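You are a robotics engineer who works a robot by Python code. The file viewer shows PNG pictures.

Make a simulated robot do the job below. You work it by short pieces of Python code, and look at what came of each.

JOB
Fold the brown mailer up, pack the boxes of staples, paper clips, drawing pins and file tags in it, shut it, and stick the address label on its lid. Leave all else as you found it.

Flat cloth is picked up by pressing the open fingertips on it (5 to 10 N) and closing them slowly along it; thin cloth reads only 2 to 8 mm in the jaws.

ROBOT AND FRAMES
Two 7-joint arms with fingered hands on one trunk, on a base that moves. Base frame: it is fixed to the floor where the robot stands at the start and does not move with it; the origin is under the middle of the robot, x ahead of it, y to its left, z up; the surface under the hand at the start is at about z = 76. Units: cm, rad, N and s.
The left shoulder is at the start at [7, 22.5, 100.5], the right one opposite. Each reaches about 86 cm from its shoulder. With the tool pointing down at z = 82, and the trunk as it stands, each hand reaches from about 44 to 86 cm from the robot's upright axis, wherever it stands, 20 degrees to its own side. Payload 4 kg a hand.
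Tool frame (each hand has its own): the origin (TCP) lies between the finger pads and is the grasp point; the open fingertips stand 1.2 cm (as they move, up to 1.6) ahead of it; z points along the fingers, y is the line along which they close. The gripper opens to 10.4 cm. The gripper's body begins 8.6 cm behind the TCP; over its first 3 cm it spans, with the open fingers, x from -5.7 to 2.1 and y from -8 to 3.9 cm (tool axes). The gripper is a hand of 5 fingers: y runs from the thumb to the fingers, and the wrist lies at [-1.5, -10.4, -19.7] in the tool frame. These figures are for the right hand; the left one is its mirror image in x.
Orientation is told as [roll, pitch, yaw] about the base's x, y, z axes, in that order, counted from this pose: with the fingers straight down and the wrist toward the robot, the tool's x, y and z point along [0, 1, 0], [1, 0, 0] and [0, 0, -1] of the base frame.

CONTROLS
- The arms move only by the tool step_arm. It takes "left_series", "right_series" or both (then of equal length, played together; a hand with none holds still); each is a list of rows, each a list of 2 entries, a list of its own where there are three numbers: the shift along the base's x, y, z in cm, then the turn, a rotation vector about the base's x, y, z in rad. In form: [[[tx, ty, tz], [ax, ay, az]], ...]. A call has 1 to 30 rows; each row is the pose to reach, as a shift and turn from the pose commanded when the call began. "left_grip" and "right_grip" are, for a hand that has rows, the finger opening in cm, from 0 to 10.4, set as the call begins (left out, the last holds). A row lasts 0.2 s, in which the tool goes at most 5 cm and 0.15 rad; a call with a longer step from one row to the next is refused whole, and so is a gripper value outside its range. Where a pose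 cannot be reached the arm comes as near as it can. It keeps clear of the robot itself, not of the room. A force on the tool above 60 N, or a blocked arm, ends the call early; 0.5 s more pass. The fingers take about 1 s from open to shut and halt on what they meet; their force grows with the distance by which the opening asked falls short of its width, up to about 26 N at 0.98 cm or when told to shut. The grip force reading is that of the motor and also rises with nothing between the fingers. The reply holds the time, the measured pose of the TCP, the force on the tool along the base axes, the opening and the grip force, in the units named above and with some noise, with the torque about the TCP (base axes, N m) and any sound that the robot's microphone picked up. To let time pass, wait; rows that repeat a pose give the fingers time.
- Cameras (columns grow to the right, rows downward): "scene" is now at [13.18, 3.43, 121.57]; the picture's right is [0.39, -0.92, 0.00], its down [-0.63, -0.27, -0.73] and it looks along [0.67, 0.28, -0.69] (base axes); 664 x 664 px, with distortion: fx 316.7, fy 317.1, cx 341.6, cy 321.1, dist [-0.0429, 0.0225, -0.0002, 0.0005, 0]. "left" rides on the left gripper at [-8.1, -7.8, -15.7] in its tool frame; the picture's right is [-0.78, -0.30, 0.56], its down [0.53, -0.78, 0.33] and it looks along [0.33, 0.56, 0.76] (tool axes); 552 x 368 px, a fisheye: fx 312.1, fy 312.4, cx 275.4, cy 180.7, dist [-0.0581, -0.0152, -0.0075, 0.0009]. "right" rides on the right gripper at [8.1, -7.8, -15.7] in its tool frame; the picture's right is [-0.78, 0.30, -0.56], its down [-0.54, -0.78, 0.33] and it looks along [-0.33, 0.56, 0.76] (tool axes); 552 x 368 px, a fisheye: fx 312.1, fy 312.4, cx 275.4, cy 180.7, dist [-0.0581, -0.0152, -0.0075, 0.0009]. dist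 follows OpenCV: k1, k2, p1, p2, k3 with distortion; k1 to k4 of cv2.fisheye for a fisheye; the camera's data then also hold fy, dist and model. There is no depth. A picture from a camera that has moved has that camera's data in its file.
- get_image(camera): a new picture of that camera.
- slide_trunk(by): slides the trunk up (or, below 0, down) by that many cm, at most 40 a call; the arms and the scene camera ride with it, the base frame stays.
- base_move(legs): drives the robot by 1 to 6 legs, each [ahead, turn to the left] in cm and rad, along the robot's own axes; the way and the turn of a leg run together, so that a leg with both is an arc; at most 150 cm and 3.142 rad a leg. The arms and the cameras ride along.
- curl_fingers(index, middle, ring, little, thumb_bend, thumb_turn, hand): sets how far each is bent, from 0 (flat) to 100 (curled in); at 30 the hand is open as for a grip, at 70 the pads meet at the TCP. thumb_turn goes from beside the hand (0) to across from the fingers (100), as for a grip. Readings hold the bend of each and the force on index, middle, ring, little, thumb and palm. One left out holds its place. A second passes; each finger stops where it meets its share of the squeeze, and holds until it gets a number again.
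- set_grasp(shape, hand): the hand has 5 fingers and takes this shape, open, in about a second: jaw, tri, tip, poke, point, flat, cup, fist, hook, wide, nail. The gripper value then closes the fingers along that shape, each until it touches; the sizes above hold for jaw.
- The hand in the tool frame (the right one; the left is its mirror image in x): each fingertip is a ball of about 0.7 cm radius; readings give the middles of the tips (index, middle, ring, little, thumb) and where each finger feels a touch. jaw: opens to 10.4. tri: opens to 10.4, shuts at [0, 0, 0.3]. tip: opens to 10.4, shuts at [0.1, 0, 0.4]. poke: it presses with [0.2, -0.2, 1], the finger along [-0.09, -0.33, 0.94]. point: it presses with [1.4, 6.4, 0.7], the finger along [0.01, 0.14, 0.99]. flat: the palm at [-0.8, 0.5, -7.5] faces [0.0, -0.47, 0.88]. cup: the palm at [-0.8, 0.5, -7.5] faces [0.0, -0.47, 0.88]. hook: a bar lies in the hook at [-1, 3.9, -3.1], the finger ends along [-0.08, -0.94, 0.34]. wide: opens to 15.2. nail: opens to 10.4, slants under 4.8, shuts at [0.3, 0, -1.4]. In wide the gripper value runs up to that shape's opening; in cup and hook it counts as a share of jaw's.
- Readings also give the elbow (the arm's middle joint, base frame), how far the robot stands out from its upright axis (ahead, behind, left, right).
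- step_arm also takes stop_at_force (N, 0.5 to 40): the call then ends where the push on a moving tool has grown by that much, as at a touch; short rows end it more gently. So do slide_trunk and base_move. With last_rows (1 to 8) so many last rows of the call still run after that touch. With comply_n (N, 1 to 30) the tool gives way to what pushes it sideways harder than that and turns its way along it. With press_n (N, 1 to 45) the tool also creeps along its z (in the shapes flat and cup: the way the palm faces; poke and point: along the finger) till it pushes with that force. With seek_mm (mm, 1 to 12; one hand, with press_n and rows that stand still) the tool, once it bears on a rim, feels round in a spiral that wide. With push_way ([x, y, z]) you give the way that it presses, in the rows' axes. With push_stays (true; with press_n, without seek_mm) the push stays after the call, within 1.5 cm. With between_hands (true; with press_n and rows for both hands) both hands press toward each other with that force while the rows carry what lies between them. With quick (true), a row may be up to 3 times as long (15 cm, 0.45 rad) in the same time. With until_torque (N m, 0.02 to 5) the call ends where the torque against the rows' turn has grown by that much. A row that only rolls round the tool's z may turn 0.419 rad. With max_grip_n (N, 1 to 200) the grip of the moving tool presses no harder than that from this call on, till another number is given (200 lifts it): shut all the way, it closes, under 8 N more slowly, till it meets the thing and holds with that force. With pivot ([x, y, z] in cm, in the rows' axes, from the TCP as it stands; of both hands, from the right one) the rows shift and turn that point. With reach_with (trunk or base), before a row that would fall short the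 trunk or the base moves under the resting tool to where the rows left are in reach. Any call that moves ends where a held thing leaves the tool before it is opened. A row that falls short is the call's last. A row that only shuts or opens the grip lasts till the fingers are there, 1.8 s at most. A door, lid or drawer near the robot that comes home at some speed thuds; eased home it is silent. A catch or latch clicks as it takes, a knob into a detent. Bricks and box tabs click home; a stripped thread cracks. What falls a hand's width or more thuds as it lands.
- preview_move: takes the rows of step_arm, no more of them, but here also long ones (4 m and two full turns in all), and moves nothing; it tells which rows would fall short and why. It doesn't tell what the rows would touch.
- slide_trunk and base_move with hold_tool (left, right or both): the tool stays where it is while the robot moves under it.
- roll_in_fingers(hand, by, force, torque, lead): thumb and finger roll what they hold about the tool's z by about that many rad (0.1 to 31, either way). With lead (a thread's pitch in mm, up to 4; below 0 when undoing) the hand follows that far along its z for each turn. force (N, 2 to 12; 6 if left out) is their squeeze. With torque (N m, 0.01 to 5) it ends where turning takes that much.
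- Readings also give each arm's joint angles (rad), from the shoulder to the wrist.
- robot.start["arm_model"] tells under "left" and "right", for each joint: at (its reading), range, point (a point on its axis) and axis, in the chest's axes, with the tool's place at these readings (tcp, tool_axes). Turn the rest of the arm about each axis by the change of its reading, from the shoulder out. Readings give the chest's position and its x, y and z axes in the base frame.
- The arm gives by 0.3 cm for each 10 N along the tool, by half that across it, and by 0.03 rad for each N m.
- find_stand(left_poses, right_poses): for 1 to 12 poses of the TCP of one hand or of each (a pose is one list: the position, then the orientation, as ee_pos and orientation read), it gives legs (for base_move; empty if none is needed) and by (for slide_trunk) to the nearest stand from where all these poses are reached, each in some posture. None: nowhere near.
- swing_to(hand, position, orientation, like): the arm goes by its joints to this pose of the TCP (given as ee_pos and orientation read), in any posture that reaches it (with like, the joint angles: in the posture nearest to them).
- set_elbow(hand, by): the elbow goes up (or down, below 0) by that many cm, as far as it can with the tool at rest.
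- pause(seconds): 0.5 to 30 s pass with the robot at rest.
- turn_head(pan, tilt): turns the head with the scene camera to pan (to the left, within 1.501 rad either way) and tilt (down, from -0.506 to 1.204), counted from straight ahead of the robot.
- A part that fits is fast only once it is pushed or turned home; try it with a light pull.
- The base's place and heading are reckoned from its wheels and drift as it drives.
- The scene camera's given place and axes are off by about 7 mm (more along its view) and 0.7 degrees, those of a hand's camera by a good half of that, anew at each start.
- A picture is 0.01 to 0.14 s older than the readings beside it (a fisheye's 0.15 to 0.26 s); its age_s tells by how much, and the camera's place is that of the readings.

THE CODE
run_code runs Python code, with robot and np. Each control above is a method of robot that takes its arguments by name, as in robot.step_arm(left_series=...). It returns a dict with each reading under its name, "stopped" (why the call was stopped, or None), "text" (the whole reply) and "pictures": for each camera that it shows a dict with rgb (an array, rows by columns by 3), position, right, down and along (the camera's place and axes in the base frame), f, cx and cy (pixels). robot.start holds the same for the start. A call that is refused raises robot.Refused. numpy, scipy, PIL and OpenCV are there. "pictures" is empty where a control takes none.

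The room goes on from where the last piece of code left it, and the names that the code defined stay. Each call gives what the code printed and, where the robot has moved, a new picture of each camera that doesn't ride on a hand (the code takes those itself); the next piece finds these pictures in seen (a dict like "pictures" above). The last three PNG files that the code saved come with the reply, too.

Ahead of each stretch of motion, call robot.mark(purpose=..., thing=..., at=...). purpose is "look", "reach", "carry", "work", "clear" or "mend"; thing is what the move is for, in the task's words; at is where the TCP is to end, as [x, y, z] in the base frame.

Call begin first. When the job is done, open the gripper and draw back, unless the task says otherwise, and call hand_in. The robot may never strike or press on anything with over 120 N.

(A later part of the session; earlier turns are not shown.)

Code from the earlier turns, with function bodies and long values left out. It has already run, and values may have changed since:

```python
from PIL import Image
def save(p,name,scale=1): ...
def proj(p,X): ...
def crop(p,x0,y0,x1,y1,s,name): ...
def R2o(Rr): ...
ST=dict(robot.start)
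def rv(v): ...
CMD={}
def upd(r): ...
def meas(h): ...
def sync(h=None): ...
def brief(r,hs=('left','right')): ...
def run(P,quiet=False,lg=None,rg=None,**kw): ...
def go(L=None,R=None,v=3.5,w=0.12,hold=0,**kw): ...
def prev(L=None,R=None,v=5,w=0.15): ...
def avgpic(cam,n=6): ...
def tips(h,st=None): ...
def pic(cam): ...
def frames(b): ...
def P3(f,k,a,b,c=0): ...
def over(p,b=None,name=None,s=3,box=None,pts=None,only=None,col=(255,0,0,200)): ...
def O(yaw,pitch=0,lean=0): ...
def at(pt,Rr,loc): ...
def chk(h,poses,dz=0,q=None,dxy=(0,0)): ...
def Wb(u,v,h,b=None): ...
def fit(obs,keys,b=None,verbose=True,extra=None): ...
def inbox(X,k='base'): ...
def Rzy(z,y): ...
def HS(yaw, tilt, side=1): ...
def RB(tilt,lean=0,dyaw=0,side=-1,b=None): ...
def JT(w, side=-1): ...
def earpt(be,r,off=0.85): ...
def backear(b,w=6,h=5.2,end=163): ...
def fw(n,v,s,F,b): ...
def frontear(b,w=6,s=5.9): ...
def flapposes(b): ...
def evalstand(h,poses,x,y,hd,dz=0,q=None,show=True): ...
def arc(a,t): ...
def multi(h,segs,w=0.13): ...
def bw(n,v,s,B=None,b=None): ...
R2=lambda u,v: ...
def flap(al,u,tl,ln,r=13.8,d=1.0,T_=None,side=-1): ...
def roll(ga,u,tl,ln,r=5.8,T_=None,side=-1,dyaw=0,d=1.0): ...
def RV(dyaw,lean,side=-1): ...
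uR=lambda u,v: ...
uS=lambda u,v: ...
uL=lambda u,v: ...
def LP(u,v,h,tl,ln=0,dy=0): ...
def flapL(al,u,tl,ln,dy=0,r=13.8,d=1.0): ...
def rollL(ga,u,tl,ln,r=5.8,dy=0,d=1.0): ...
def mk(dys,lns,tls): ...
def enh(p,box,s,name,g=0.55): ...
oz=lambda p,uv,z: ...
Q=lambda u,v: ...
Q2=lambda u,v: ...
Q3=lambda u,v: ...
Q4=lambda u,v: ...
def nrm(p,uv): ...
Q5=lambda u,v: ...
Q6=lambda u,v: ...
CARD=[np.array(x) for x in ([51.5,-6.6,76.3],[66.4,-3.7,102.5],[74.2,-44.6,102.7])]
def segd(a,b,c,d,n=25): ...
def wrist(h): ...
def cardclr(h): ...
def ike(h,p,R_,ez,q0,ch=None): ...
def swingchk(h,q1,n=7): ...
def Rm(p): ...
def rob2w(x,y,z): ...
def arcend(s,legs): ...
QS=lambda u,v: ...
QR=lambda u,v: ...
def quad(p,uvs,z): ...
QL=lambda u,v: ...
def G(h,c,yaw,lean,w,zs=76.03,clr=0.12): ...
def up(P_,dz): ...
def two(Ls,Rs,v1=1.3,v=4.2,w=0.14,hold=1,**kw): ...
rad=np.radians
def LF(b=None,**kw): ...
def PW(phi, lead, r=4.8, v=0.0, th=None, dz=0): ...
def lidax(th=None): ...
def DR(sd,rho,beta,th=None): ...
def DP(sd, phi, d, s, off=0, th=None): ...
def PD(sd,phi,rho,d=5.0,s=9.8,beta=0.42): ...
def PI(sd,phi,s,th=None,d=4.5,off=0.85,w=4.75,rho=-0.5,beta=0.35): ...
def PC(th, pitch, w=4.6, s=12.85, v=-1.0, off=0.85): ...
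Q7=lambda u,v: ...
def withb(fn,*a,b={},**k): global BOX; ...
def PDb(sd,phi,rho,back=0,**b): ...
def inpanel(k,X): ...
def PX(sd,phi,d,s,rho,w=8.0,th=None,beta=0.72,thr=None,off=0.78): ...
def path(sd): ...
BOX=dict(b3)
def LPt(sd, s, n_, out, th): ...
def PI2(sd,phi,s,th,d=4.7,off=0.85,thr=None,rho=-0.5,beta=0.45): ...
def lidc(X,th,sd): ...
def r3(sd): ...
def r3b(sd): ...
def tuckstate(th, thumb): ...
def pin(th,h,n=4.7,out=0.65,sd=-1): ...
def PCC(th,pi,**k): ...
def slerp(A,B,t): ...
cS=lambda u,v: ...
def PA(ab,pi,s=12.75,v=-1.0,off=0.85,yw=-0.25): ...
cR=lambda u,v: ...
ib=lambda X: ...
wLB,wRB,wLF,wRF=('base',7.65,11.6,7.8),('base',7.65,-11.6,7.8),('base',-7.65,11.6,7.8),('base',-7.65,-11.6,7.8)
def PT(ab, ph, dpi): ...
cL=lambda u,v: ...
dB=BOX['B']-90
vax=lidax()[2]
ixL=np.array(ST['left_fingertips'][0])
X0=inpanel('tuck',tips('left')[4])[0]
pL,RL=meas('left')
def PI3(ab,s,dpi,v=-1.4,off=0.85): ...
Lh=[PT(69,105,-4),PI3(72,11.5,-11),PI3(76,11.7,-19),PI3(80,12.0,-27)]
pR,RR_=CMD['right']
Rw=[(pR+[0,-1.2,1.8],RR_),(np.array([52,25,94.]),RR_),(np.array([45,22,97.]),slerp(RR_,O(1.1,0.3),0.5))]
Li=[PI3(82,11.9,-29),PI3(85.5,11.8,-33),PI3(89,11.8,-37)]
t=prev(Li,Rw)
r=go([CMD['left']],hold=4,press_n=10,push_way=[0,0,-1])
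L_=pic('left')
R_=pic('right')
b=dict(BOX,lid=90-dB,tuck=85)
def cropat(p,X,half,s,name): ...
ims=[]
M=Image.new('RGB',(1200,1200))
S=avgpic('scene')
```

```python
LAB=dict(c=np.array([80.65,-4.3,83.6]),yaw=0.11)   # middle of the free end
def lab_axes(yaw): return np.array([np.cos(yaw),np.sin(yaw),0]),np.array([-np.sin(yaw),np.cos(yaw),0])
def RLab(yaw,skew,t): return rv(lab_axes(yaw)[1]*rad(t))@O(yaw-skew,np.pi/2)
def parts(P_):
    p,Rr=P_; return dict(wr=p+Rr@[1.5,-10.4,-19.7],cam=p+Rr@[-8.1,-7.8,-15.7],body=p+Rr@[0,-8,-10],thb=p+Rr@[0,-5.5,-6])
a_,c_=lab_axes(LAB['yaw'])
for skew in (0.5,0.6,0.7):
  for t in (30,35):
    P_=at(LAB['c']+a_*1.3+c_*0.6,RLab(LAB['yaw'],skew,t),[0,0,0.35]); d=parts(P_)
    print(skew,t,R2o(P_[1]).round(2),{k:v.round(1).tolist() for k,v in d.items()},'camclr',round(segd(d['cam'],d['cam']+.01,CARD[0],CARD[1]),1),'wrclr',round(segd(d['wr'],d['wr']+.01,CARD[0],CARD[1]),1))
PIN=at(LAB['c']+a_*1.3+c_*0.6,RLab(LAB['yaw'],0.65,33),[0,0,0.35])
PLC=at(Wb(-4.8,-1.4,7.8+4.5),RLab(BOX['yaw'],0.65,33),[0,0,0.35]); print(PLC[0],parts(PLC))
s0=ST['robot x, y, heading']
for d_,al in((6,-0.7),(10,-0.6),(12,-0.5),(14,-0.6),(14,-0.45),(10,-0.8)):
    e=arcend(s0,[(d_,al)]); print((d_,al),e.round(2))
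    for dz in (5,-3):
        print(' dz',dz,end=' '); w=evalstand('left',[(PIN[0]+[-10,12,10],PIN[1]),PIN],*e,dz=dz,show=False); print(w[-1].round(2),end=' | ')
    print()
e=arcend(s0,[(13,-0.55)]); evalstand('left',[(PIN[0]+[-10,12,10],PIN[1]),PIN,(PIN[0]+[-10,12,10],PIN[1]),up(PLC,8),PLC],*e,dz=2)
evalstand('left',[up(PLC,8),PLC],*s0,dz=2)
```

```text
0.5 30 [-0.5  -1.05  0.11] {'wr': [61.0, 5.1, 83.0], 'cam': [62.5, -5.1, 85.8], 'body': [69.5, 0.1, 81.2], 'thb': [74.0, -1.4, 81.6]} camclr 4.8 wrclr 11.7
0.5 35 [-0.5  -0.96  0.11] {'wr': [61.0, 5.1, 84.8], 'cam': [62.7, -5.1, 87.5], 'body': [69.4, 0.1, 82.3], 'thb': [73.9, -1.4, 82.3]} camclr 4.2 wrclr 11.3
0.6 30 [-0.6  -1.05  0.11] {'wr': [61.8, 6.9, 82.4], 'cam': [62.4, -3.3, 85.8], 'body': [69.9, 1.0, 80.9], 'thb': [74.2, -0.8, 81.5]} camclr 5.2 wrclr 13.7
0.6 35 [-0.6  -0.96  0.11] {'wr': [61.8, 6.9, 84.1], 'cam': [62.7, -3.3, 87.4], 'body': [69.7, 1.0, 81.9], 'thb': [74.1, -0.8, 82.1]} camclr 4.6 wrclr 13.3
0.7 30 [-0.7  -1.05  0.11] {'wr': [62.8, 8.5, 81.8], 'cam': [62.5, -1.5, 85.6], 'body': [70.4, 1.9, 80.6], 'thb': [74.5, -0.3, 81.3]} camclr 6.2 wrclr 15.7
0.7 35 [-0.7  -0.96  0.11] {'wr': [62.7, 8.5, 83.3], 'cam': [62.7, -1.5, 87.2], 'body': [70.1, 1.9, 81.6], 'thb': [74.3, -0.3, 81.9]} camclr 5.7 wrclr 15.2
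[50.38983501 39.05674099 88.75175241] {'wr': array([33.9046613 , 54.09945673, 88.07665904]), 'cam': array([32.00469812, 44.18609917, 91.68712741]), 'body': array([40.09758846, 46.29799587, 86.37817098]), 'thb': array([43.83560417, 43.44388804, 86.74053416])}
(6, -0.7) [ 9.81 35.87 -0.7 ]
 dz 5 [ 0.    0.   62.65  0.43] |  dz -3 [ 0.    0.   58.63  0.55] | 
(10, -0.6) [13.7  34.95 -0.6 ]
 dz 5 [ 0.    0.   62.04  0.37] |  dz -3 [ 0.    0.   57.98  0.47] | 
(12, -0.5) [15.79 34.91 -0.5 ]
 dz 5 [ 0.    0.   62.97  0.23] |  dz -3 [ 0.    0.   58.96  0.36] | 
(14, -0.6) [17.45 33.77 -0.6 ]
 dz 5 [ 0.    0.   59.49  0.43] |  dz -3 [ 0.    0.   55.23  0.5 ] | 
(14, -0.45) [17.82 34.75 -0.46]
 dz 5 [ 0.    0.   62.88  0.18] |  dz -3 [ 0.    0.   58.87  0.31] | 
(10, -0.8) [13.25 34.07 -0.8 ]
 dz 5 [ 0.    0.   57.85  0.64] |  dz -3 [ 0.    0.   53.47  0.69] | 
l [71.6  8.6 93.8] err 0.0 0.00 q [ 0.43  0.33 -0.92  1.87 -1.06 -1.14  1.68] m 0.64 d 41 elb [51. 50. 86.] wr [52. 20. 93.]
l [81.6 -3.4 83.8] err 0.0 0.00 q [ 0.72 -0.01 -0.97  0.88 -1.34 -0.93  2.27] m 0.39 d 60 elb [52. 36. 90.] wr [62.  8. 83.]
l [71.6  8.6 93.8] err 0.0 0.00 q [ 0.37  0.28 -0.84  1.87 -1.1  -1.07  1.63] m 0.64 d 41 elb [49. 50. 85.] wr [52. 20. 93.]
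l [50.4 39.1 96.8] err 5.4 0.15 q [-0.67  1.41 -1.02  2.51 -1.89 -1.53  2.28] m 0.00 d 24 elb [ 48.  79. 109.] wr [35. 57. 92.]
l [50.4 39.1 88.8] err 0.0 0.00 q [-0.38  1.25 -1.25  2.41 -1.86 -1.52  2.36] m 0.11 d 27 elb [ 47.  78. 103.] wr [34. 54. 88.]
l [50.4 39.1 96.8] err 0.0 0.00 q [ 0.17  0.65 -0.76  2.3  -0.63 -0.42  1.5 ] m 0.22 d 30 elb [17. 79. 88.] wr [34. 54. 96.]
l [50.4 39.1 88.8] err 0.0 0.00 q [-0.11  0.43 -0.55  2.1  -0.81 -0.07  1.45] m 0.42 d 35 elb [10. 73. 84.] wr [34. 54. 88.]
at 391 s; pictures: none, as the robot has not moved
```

```python
def RLab(yaw,skew,t1,t2=0):
    a,c=lab_axes(yaw); return rv(c*rad(t1))@rv(a*rad(t2))@O(yaw-skew,np.pi/2)
for skew,t1,t2 in ((0.8,28,10),(0.85,27,11),(0.9,26,12),(0.85,33,5)):
    P_=at(LAB['c']+a_*1.3+c_*0.9,RLab(LAB['yaw'],skew,t1,t2),[0,0,0.35]); d=parts(P_)
    print(skew,t1,t2,R2o(P_[1]).round(2),{k:v.round(1).tolist() for k,v in d.items()},'camclr',round(segd(d['cam'],d['cam']+.01,CARD[0],CARD[1]),1),'wrclr',round(segd(d['wr'],d['wr']+.01,CARD[0],CARD[1]),1),'tilt',np.degrees(np.arccos(P_[1][2,1])).round())
RP=RLab(LAB['yaw'],0.85,29,9); PIN=at(LAB['c']+a_*1.3+c_*0.9,RP,[0,0,0.35])
ARC=(15,-0.7); e=arcend(s0,[ARC]); ch=(np.array([e[0],e[1],117.5]),rv([0,0,e[2]])); print(e)
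q0=np.array(ST['left_joint angles'])
PRE=(np.array([70,13,98.]),RP)
for P_ in (PRE,(PIN[0]+[-4,4,3],RP),PIN):
    for ez in (92,98,104):
        q,er,m,pts=ike('left',*P_,ez,[q0,np.array([0.7,0.3,-1.4,1.2,-1.0,-1.0,2.0])],ch); print(P_[0].round(0),ez,q.round(2),'err %.2f m %.2f'%(er,m),pts[3].round(0),pts[5].round(0))
def carry(P_,s_from,s_to):
    Rz=rv([0,0,s_to[2]-s_from[2]]); return (Rz@(P_[0]-[s_from[0],s_from[1],0])+[s_to[0],s_to[1],0],Rz@P_[1])
TRV=carry(PRE,e,s0); print(TRV[0],R2o(TRV[1]))
sync('left'); A=CMD['left']
Lt=[up(A,2.5),(A[0]+[1,3,8],slerp(A[1],TRV[1],0.35)),TRV]
prev(Lt); chk('left',Lt)
print('R after',carry(CMD['right'],s0,e)[0])
```

```text
0.8 28 10 [-0.48 -1.05 -0.25] {'wr': [65.1, 12.0, 83.0], 'cam': [63.0, 1.8, 85.7], 'body': [71.5, 4.3, 81.2], 'thb': [75.2, 1.5, 81.6]} camclr 8.9 wrclr 19.3 tilt 30.0
0.85 27 11 [-0.49 -1.06 -0.29] {'wr': [65.9, 12.8, 82.7], 'cam': [63.3, 2.8, 85.5], 'body': [71.9, 4.9, 81.0], 'thb': [75.5, 1.8, 81.5]} camclr 9.9 wrclr 20.4 tilt 29.0
0.9 26 12 [-0.5  -1.07 -0.34] {'wr': [66.8, 13.6, 82.5], 'cam': [63.6, 3.8, 85.3], 'body': [72.4, 5.3, 80.9], 'thb': [75.8, 2.1, 81.4]} camclr 10.9 wrclr 21.5 tilt 28.0
0.85 33 5 [-0.72 -0.99 -0.05] {'wr': [65.0, 11.9, 82.7], 'cam': [63.2, 2.1, 86.7], 'body': [71.3, 4.1, 81.2], 'thb': [75.0, 1.2, 81.6]} camclr 8.8 wrclr 19.3 tilt 33.0
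[18.07929679 32.80194397 -0.705     ]
[70. 13. 98.] 92 [ 0.06  0.72 -0.64  2.26 -1.03 -0.92  1.73] err 0.00 m 0.26 [54. 59. 92.] [54. 29. 97.]
[70. 13. 98.] 98 [ 0.38  0.92 -1.04  2.26 -1.   -1.19  1.92] err 0.00 m 0.26 [61. 59. 98.] [54. 29. 97.]
[70. 13. 98.] 104 [ 0.81  0.99 -1.54  2.26 -0.93 -1.41  2.08] err 0.00 m 0.26 [ 66.  56. 104.] [54. 29. 97.]
[78.  1. 87.] 92 [ 0.5   0.51 -1.03  1.53 -1.24 -0.92  2.2 ] err 0.00 m 0.80 [59. 47. 92.] [62. 17. 86.]
[78.  1. 87.] 98 [ 0.81  0.6  -1.5   1.53 -1.01 -1.19  2.34] err 0.00 m 0.66 [65. 45. 98.] [62. 17. 86.]
[78.  1. 87.] 104 [ 1.11  0.56 -1.95  1.53 -0.79 -1.4   2.52] err 0.00 m 0.48 [ 68.  41. 104.] [62. 17. 86.]
[82. -3. 84.] 92 [ 0.59  0.37 -1.02  1.19 -1.38 -0.83  2.4 ] err 0.00 m 0.60 [59. 41. 92.] [66. 13. 83.]
[82. -3. 84.] 98 [ 0.88  0.44 -1.57  1.19 -1.03 -1.11  2.53] err 0.00 m 0.48 [64. 40. 98.] [66. 13. 83.]
[82. -3. 84.] 104 [ 1.16  0.38 -2.09  1.19 -0.7  -1.32  2.72] err 0.00 m 0.28 [ 66.  35. 104.] [66. 13. 83.]
[56.76790675 56.2128732  98.        ] [-0.57493828 -1.04286635  0.49423661]
every row is in reach
left fingertips at the last pose, as now bent (base frame): [[58.5, 56.5, 100.3], [58.5, 58.1, 99.7], [58.3, 59.7, 99.5], [57.3, 61.4, 99.8], [55.6, 55.5, 94.7]]
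l [48.6 40.1 87. ] err 0.0 0.00 q [ 0.79  0.45 -1.26  2.2   0.21 -1.66  1.07] margin 0.32 elb [34. 73. 97.] wr [ 36.  43. 106.]
l [49.6 43.1 92.5] err 0.0 0.00 q [ 0.63  0.56 -1.19  2.39 -0.22 -1.59  1.16] margin 0.12 elb [29. 76. 95.] wr [ 32.  47. 105.]
l [56.8 56.2 98. ] err 0.0 0.00 q [ 0.17  0.81 -0.8   2.25 -1.04 -1.04  1.82] margin 0.26 elb [17. 83. 95.] wr [34. 58. 97.]
R after [38.95887041 -5.5863551  97.        ]
at 391 s; pictures: scene
```

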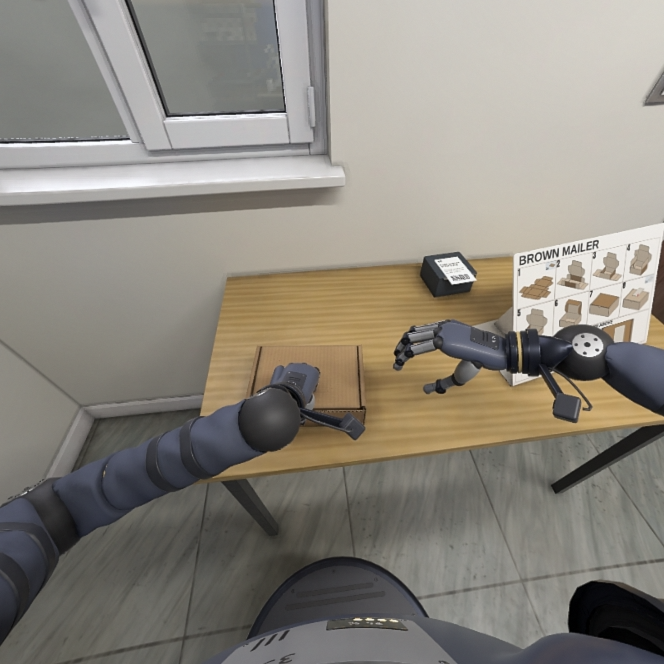

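```python
robot.mark(purpose='clear',thing='mailer lid',at=TRV[0].round(1).tolist())
r=run(multi('left',[(Lt[:1],1.4),(Lt[1:],3.8)],w=0.14))
print(ST['left_elbow'],ST['right_elbow'],wrist('left'))
S=avgpic('scene'); L_=pic('left');R_=avgpic('right')
crop(S,230,320,390,450,7,'s.png'); crop(R_,130,130,350,330,5,'r.png')
```

```text
t=393.5 stopped=None
 l p=[56.69, 56.33, 97.36] o=[-0.574, -1.036, 0.485] F=[0.4, -0.9, -0.2] T=[0.01, 0.0, 0.01] w=4.73 ff=[0.1, 0.0, 0.1, 0.0, 0.0, 0.0] q=[0.36, 0.92, -1.03, 2.25, -1.02, -1.17, 1.93]
 ! left joints allow a turn about the tool's z of: [1.571, -2.094]
[20.1, 85.63, 98.03] [15.46, -16.24, 111.17] [34.4548912  58.12774268 96.42830367]
at 393 s; pictures: scene, s.png, r.png
```

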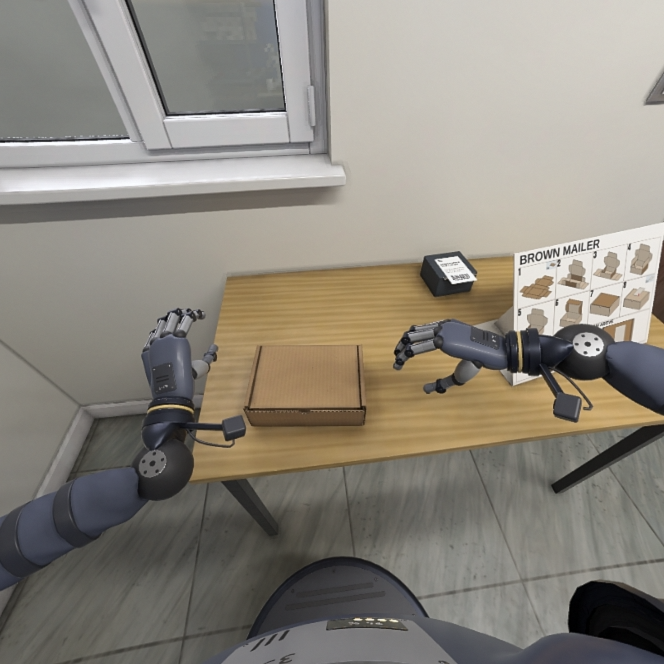

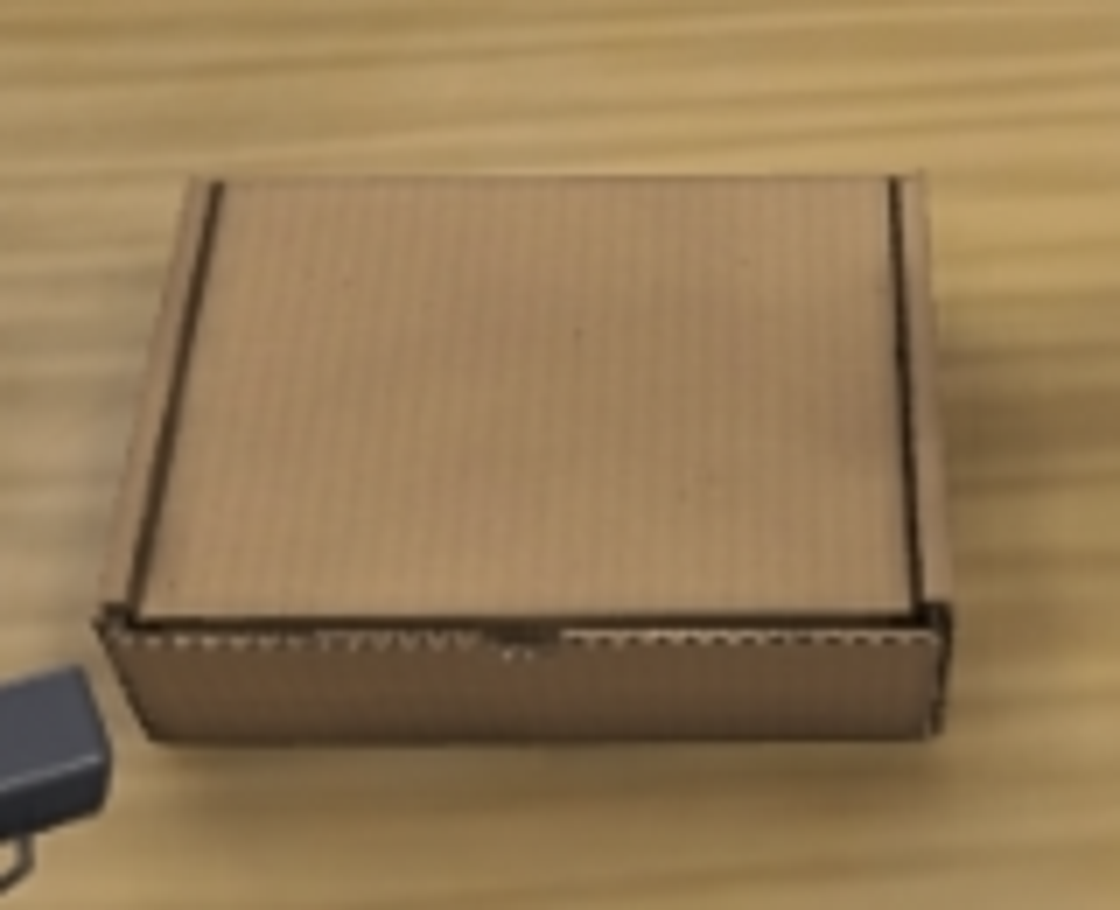

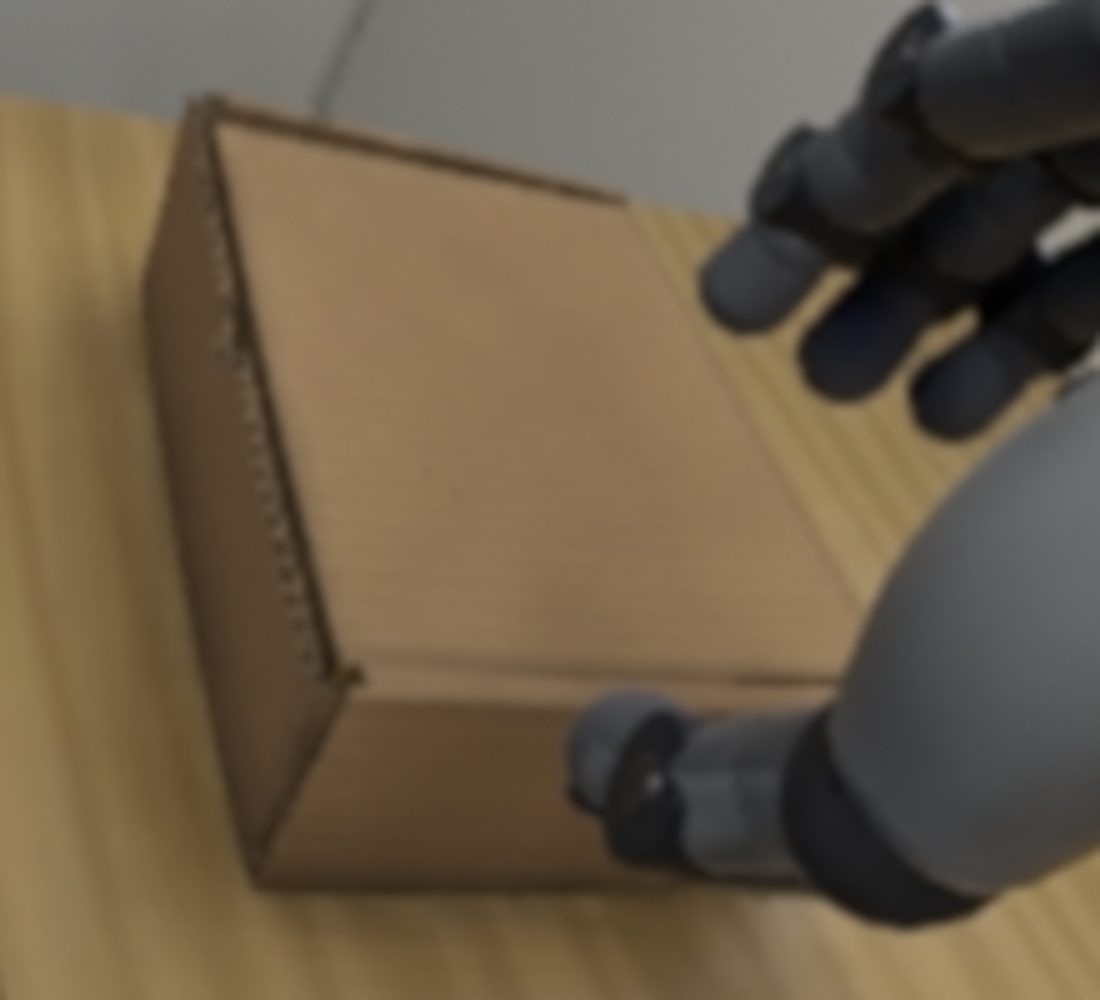

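```python
cR=lambda u,v:np.array([130+u/5-.5,130+v/5-.5])
obs=[(S,wLB,cS(191,174)),(S,wRB,cS(923,173)),(S,wLF,cS(97,607)),(S,wRF,cS(950,603)),(S,'fl',cS(150,738)),(S,'fr',cS(938,736)),
(S,('lid',14.85,10.4,-0.15),cS(140,610)),(S,('lid',14.85,-10.4,-0.15),cS(910,612)),(S,('F',7.7,11.2),cS(938,636)),(S,('F',7.7,-11.2),cS(108,636)),(S,('lid',0,10.45,-0.15),cS(224,178)),(S,('lid',0,-10.45,-0.15),cS(888,178)),
(R_,wRF,cR(352,695)),(R_,('F',7.7,11.0),cR(322,672)),(R_,('F',7.7,-11.2),cR(192,103)),(R_,'fr',cR(256,880)),(R_,'fl',cR(145,283)),(R_,wLB,cR(625,197)),(R_,('lid',14.85,10.4,-0.15),cR(217,126))]
b=fit(obs,['x','y','yaw','B','F','lid'],dict(BOX,lid=90,tuck=85))
BOX.update(b); f=frames(b); print('hinge',ib(P3(f,'lid',0,0)),'end',ib(P3(f,'lid',14.85,0)),'wall',ib(P3(f,'F',7.7,0)))
over(R_,b,name='r.png',s=5,box=(130,130,350,330))
```

```text
{'x': 55.794, 'y': 39.756, 'yaw': -0.104, 'B': 93.335, 'F': 84.963, 'lid': 88.383} res [0.4 0.2 0.6 0.6 1.9 1.4 0.7 0.6 0.1 0.5 0.7 0.2 2.6 0.5 0.8 0.4 1.9 0.6
 1. ]
hinge [7.3  0.   7.71] end [-7.54 -0.    7.26] wall [-8.43  0.    7.67]
at 393 s; pictures: r.png
```

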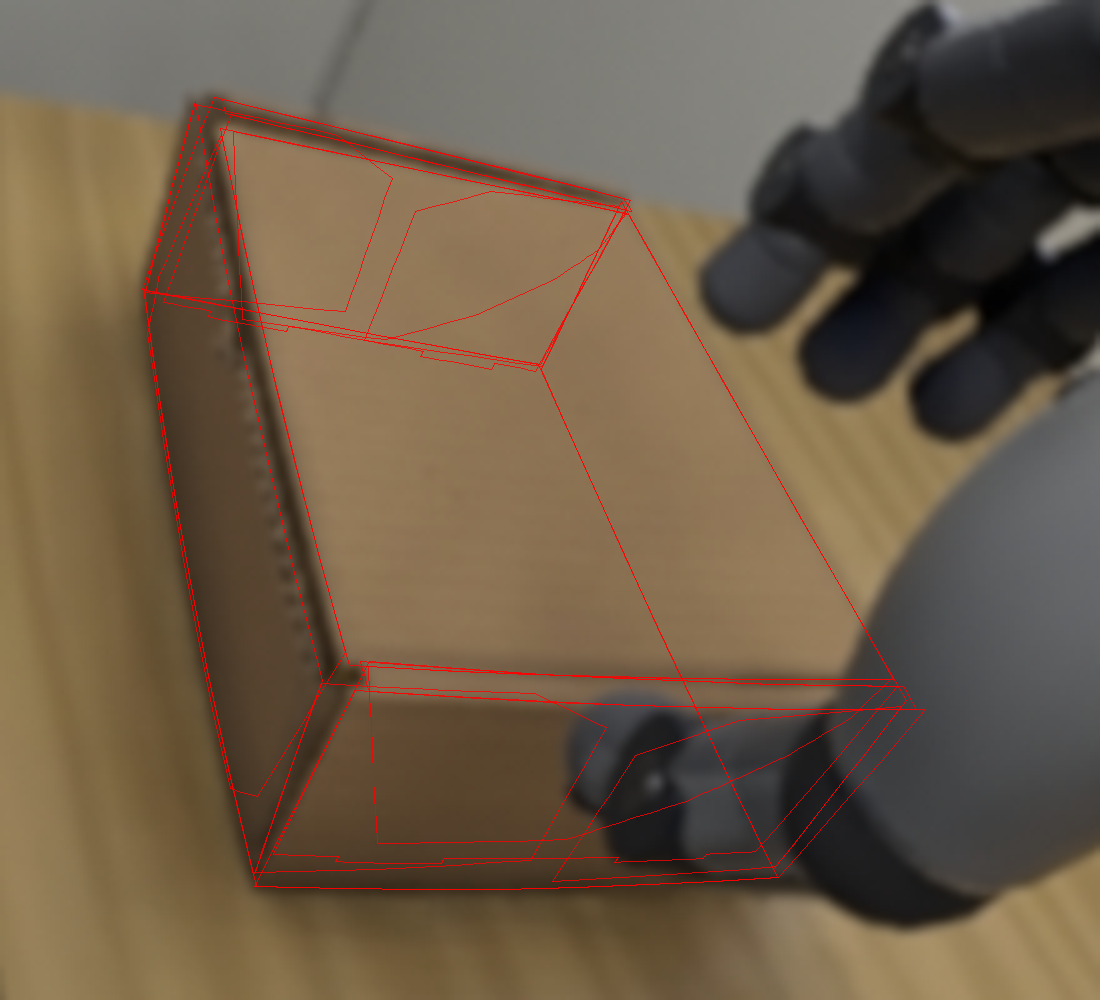

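```python
vax=lidax()[2]; sync('right'); A=CMD['right']
Rq=rv(-vax*rad(18))@O(BOX['yaw']+0.3,0,-0.05)
Q=at(Wb(-4.4,-2.5,8.35),Rq,JT(4.9,-1)[0]); print(inbox(JT(4.9,-1)@Rq.T+Q[0]).round(1).tolist(),Q[0]+Rq@[-1.5,-10.4,-19.7])
Rpath=[(Q[0]+[-1,-3,7],slerp(A[1],Rq,0.75)),up(Q,2.0),Q]
t=prev(R=Rpath); assert 'short' not in t
print('L cam',parts(meas('left'))['cam'],'R cam',Q[0]+Rq@[8.1,-7.8,-15.7],'L wr',wrist('left'))
```

```text
[[-4.4, -2.5, 8.4], [-4.0, -4.2, 8.8], [-3.6, -5.6, 9.3], [-3.7, -7.0, 11.1], [-9.9, -4.9, 6.7]] [ 32.52161921  34.61996524 100.00381965]
every row is in reach
right fingertips at the last pose, as now bent (base frame): [[51.2, 37.7, 84.9], [51.5, 36.0, 85.1], [51.8, 34.5, 85.8], [51.8, 33.1, 87.2], [45.3, 35.8, 83.2]]
L cam [38.98708962 48.94867028 99.61009678] R cam [34.63593788 44.18896709 95.65826329] L wr [34.4548912  58.12774268 96.42830367]
at 393 s; pictures: scene
```

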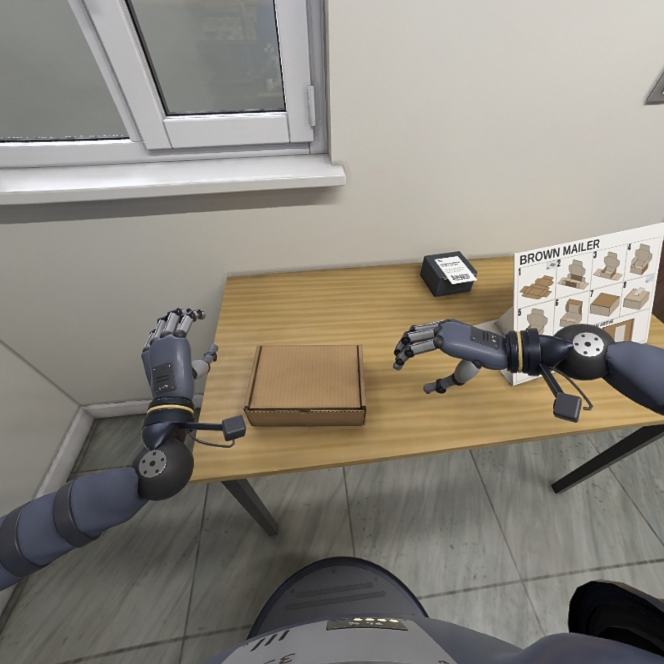

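```python
Rq=rv(-vax*rad(18))@O(BOX['yaw']+0.4,0,-0.12)
Q=at(Wb(-4.5,-4.5,8.35),Rq,JT(4.9,-1)[0]); print(inbox(JT(4.9,-1)@Rq.T+Q[0]).round(1).tolist(),Q[0]+Rq@[8.1,-7.8,-15.7])
Rq2=rv(-vax*rad(18))@O(BOX['yaw']+0.4,0,0.08)
Q2=at(Wb(-4.5,-4.5,8.35),Rq2,JT(4.9,-1)[0]); print(inbox(JT(4.9,-1)@Rq2.T+Q2[0]).round(1).tolist(),Q2[0]+Rq2@[8.1,-7.8,-15.7])
tt=[inbox(JT(4.9,-1)@q[1].T+q[0]) for q in (Q,Q2)]
Q=Q if tt[0][1,2]<tt[1][1,2] else Q2; Rq=Q[1]
Rpath=[(Q[0]+[-1,-3.5,6],slerp(A[1],Rq,0.75)),up(Q,2.0),Q]
for P_ in Rpath: print(np.linalg.norm(P_[0]+P_[1]@[8.1,-7.8,-15.7]-parts(meas('left'))['cam']).round(1),end=' ')
t=prev(R=Rpath); assert 'short' not in t
robot.mark(purpose='reach',thing='mailer front wall',at=Q[0].round(1).tolist())
r=run(multi('right',[(Rpath[:2],3.6),(Rpath[2:],1.0)],w=0.14))
r=go(R=[CMD['right']],hold=3,press_n=12,push_way=[0,0,-1])
print(inbox(tips('right')).round(1).tolist())
```

```text
[[-4.5, -4.5, 8.4], [-4.0, -6.1, 8.9], [-3.4, -7.4, 9.6], [-3.5, -8.7, 11.5], [-9.8, -7.5, 6.9]] [33.70401056 41.96223906 94.8141225 ]
[[-4.5, -4.5, 8.4], [-3.8, -6.1, 8.6], [-3.2, -7.5, 9.0], [-3.1, -9.1, 10.6], [-9.8, -7.5, 6.8]] [34.09424468 38.96341613 96.683737  ]
18.9 11.2 11.5 every row is in reach
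right fingertips at the last pose, as now bent (base frame): [[50.9, 35.7, 84.9], [51.4, 34.1, 85.0], [52.0, 32.6, 85.5], [52.2, 31.1, 86.7], [45.2, 33.2, 83.2]]
t=396.6 stopped=None
 r p=[48.01, 34.31, 84.53] o=[-0.049, -0.284, 0.318] F=[0.0, 0.8, 0.4] T=[-0.01, 0.02, -0.02] w=4.91 ff=[0.0, 0.0, 0.0, 0.0, 0.0, 0.0] q=[0.41, 0.51, -1.06, 2.26, -0.12, -1.38, 0.88]
 ! right joints allow a turn about the tool's z of: [1.222, -5.061]
t=397.6 stopped=None
 r p=[48.08, 34.31, 83.76] o=[-0.048, -0.302, 0.318] F=[-2.3, -0.7, 10.6] T=[0.1, -0.37, 0.01] w=5.01 ff=[5.6, 4.5, 0.0, 0.1, 0.1, 0.0] q=[0.39, 0.52, -1.06, 2.24, -0.15, -1.35, 0.9]
 ! right joints allow a turn about the tool's z of: [1.396, -5.061]
[[-4.4, -4.4, 8.1], [-3.7, -5.9, 8.2], [-3.1, -7.4, 8.6], [-2.7, -9.0, 9.8], [-9.9, -7.5, 6.3]]
at 398 s; pictures: scene
```

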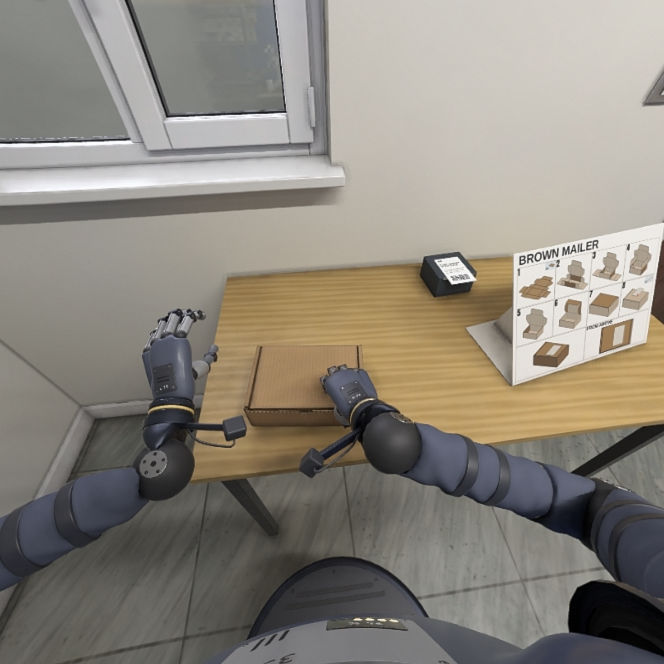

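```python
print(ST['right_bend'])
tb=ST['right_bend'][4]
robot.mark(purpose='work',thing='mailer front wall',at=np.round(ST['right_ee_pos'],1).tolist())
r=upd(robot.curl_fingers(thumb_bend=float(min(70,tb+14)),hand='right')); brief(r,['right']); print(ST['right_bend'],ST['right_touch'])
print(inbox(tips('right')).round(1).tolist())
S=avgpic('scene'); R_=avgpic('right')
crop(S,230,320,390,450,7,'s.png'); save(R_,'r.png') if False else over(R_,dict(BOX,F=90),name='r.png',s=2,only=['F'])
```

```text
[51.0, 51.0, 51.0, 51.0, 51.0, 100.0]
t=398.8 stopped=None
 r p=[48.18, 34.24, 83.7] o=[-0.047, -0.306, 0.315] F=[-1.7, -0.2, 10.3] T=[0.12, -0.41, -0.03] w=3.38 ff=[5.1, 6.6, 0.0, 0.1, 2.9, 0.0] q=[0.38, 0.52, -1.06, 2.24, -0.16, -1.34, 0.9]
[50.0, 49.0, 51.0, 51.0, 65.0, 100.0] [[0.96, 3.41, 1.2], [-0.72, 3.41, 1.22], None, None, [-0.05, -1.03, 0.54]]
[[-4.2, -4.4, 8.1], [-3.4, -5.9, 8.2], [-3.0, -7.5, 8.6], [-2.6, -9.0, 9.8], [-8.3, -6.8, 6.8]]
at 399 s; pictures: scene, s.png, r.png
```

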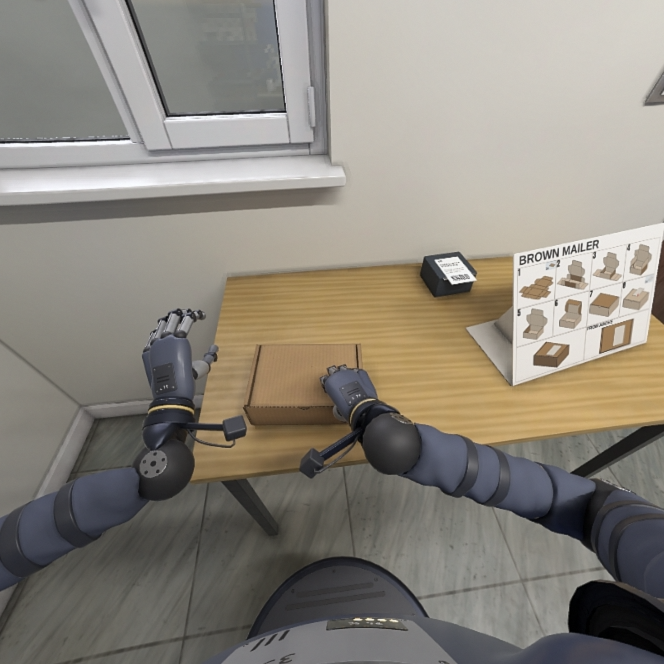

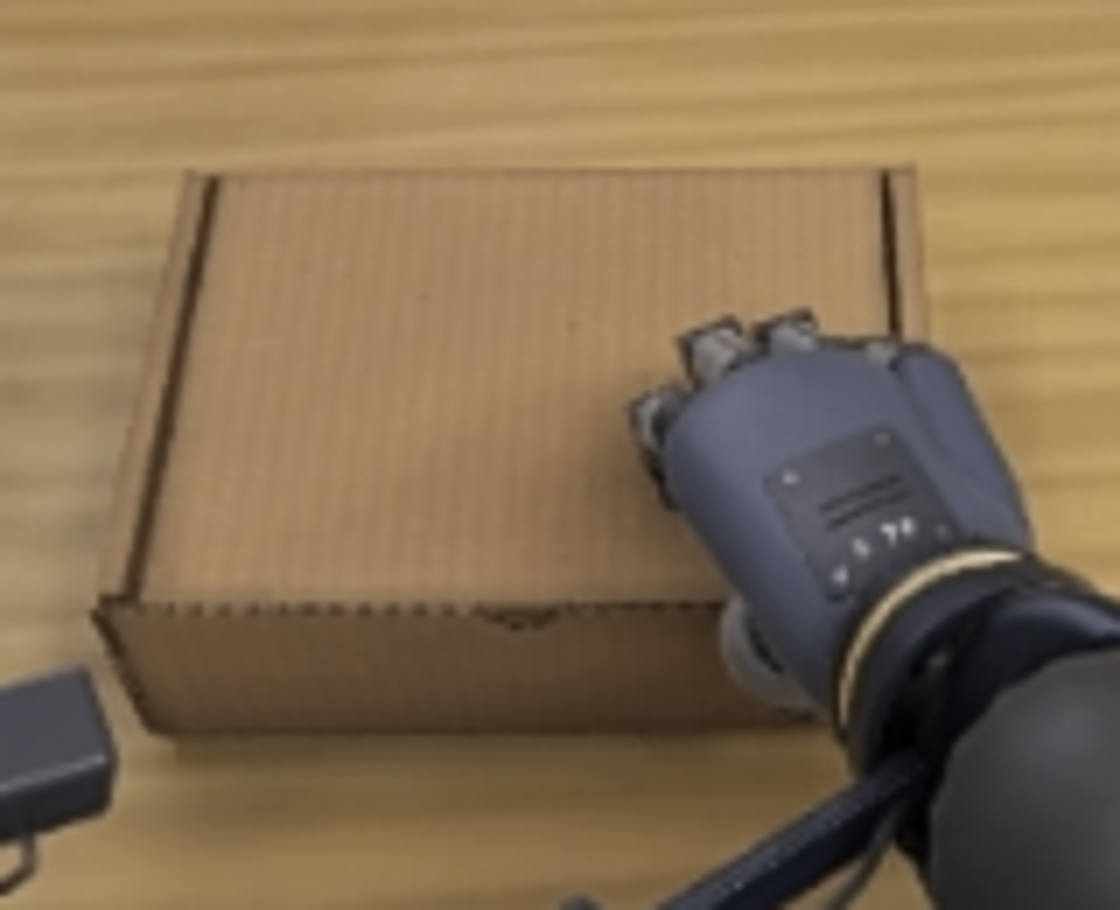

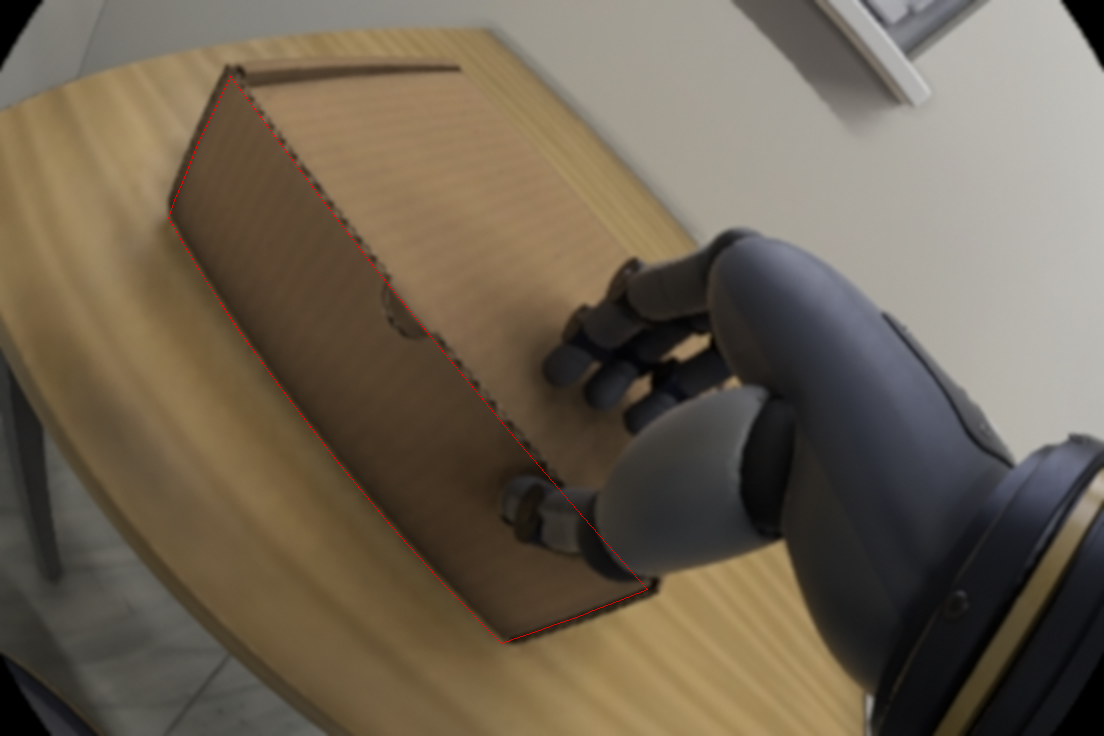

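```python
sync('right'); A=CMD['right']
RWAIT=(np.array([45,21,96.]),O(0.95,0.3))
Rp=[(A[0]+[-0.3,0,1.0],A[1]),(A[0]+[-1,-3,5.5],slerp(A[1],RWAIT[1],0.25)),RWAIT]
t=prev(R=Rp); assert 'short' not in t
robot.mark(purpose='clear',thing='mailer',at=RWAIT[0].tolist())
r=run(multi('right',[(Rp[:1],1.0),(Rp[1:],3.8)],w=0.14),rg=4.9)
print(ST['right_elbow'],wrist('right'))
S=avgpic('scene'); R_=avgpic('right')
crop(S,230,320,390,450,7,'s.png'); over(R_,dict(BOX,F=90),name='r.png',s=2,only=['F','lid'])
cropat(S,[62,-22,88],75,8,'c.png')
```

```text
every row is in reach
right fingertips at the last pose, as now bent (base frame): [[46.3, 24.0, 95.9], [47.8, 23.2, 96.0], [49.0, 22.0, 96.3], [50.1, 20.9, 97.5], [44.0, 20.0, 94.7]]
t=401.6 stopped=None
 r p=[45.27, 21.06, 95.4] o=[0.002, -0.284, 0.954] F=[-0.2, -0.3, -0.8] T=[-0.01, -0.02, 0.0] w=4.93 ff=[0.0, 0.1, 0.0, 0.1, 0.0, 0.0] q=[0.64, 1.35, -0.83, 2.37, 1.35, -0.65, -0.03]
 ! right joints allow a turn about the tool's z of: [0.349, -3.491]
[17.53, -16.18, 111.8] [ 37.55874429   7.52367866 111.39389071]
at 402 s; pictures: scene, s.png, r.png, c.png
```

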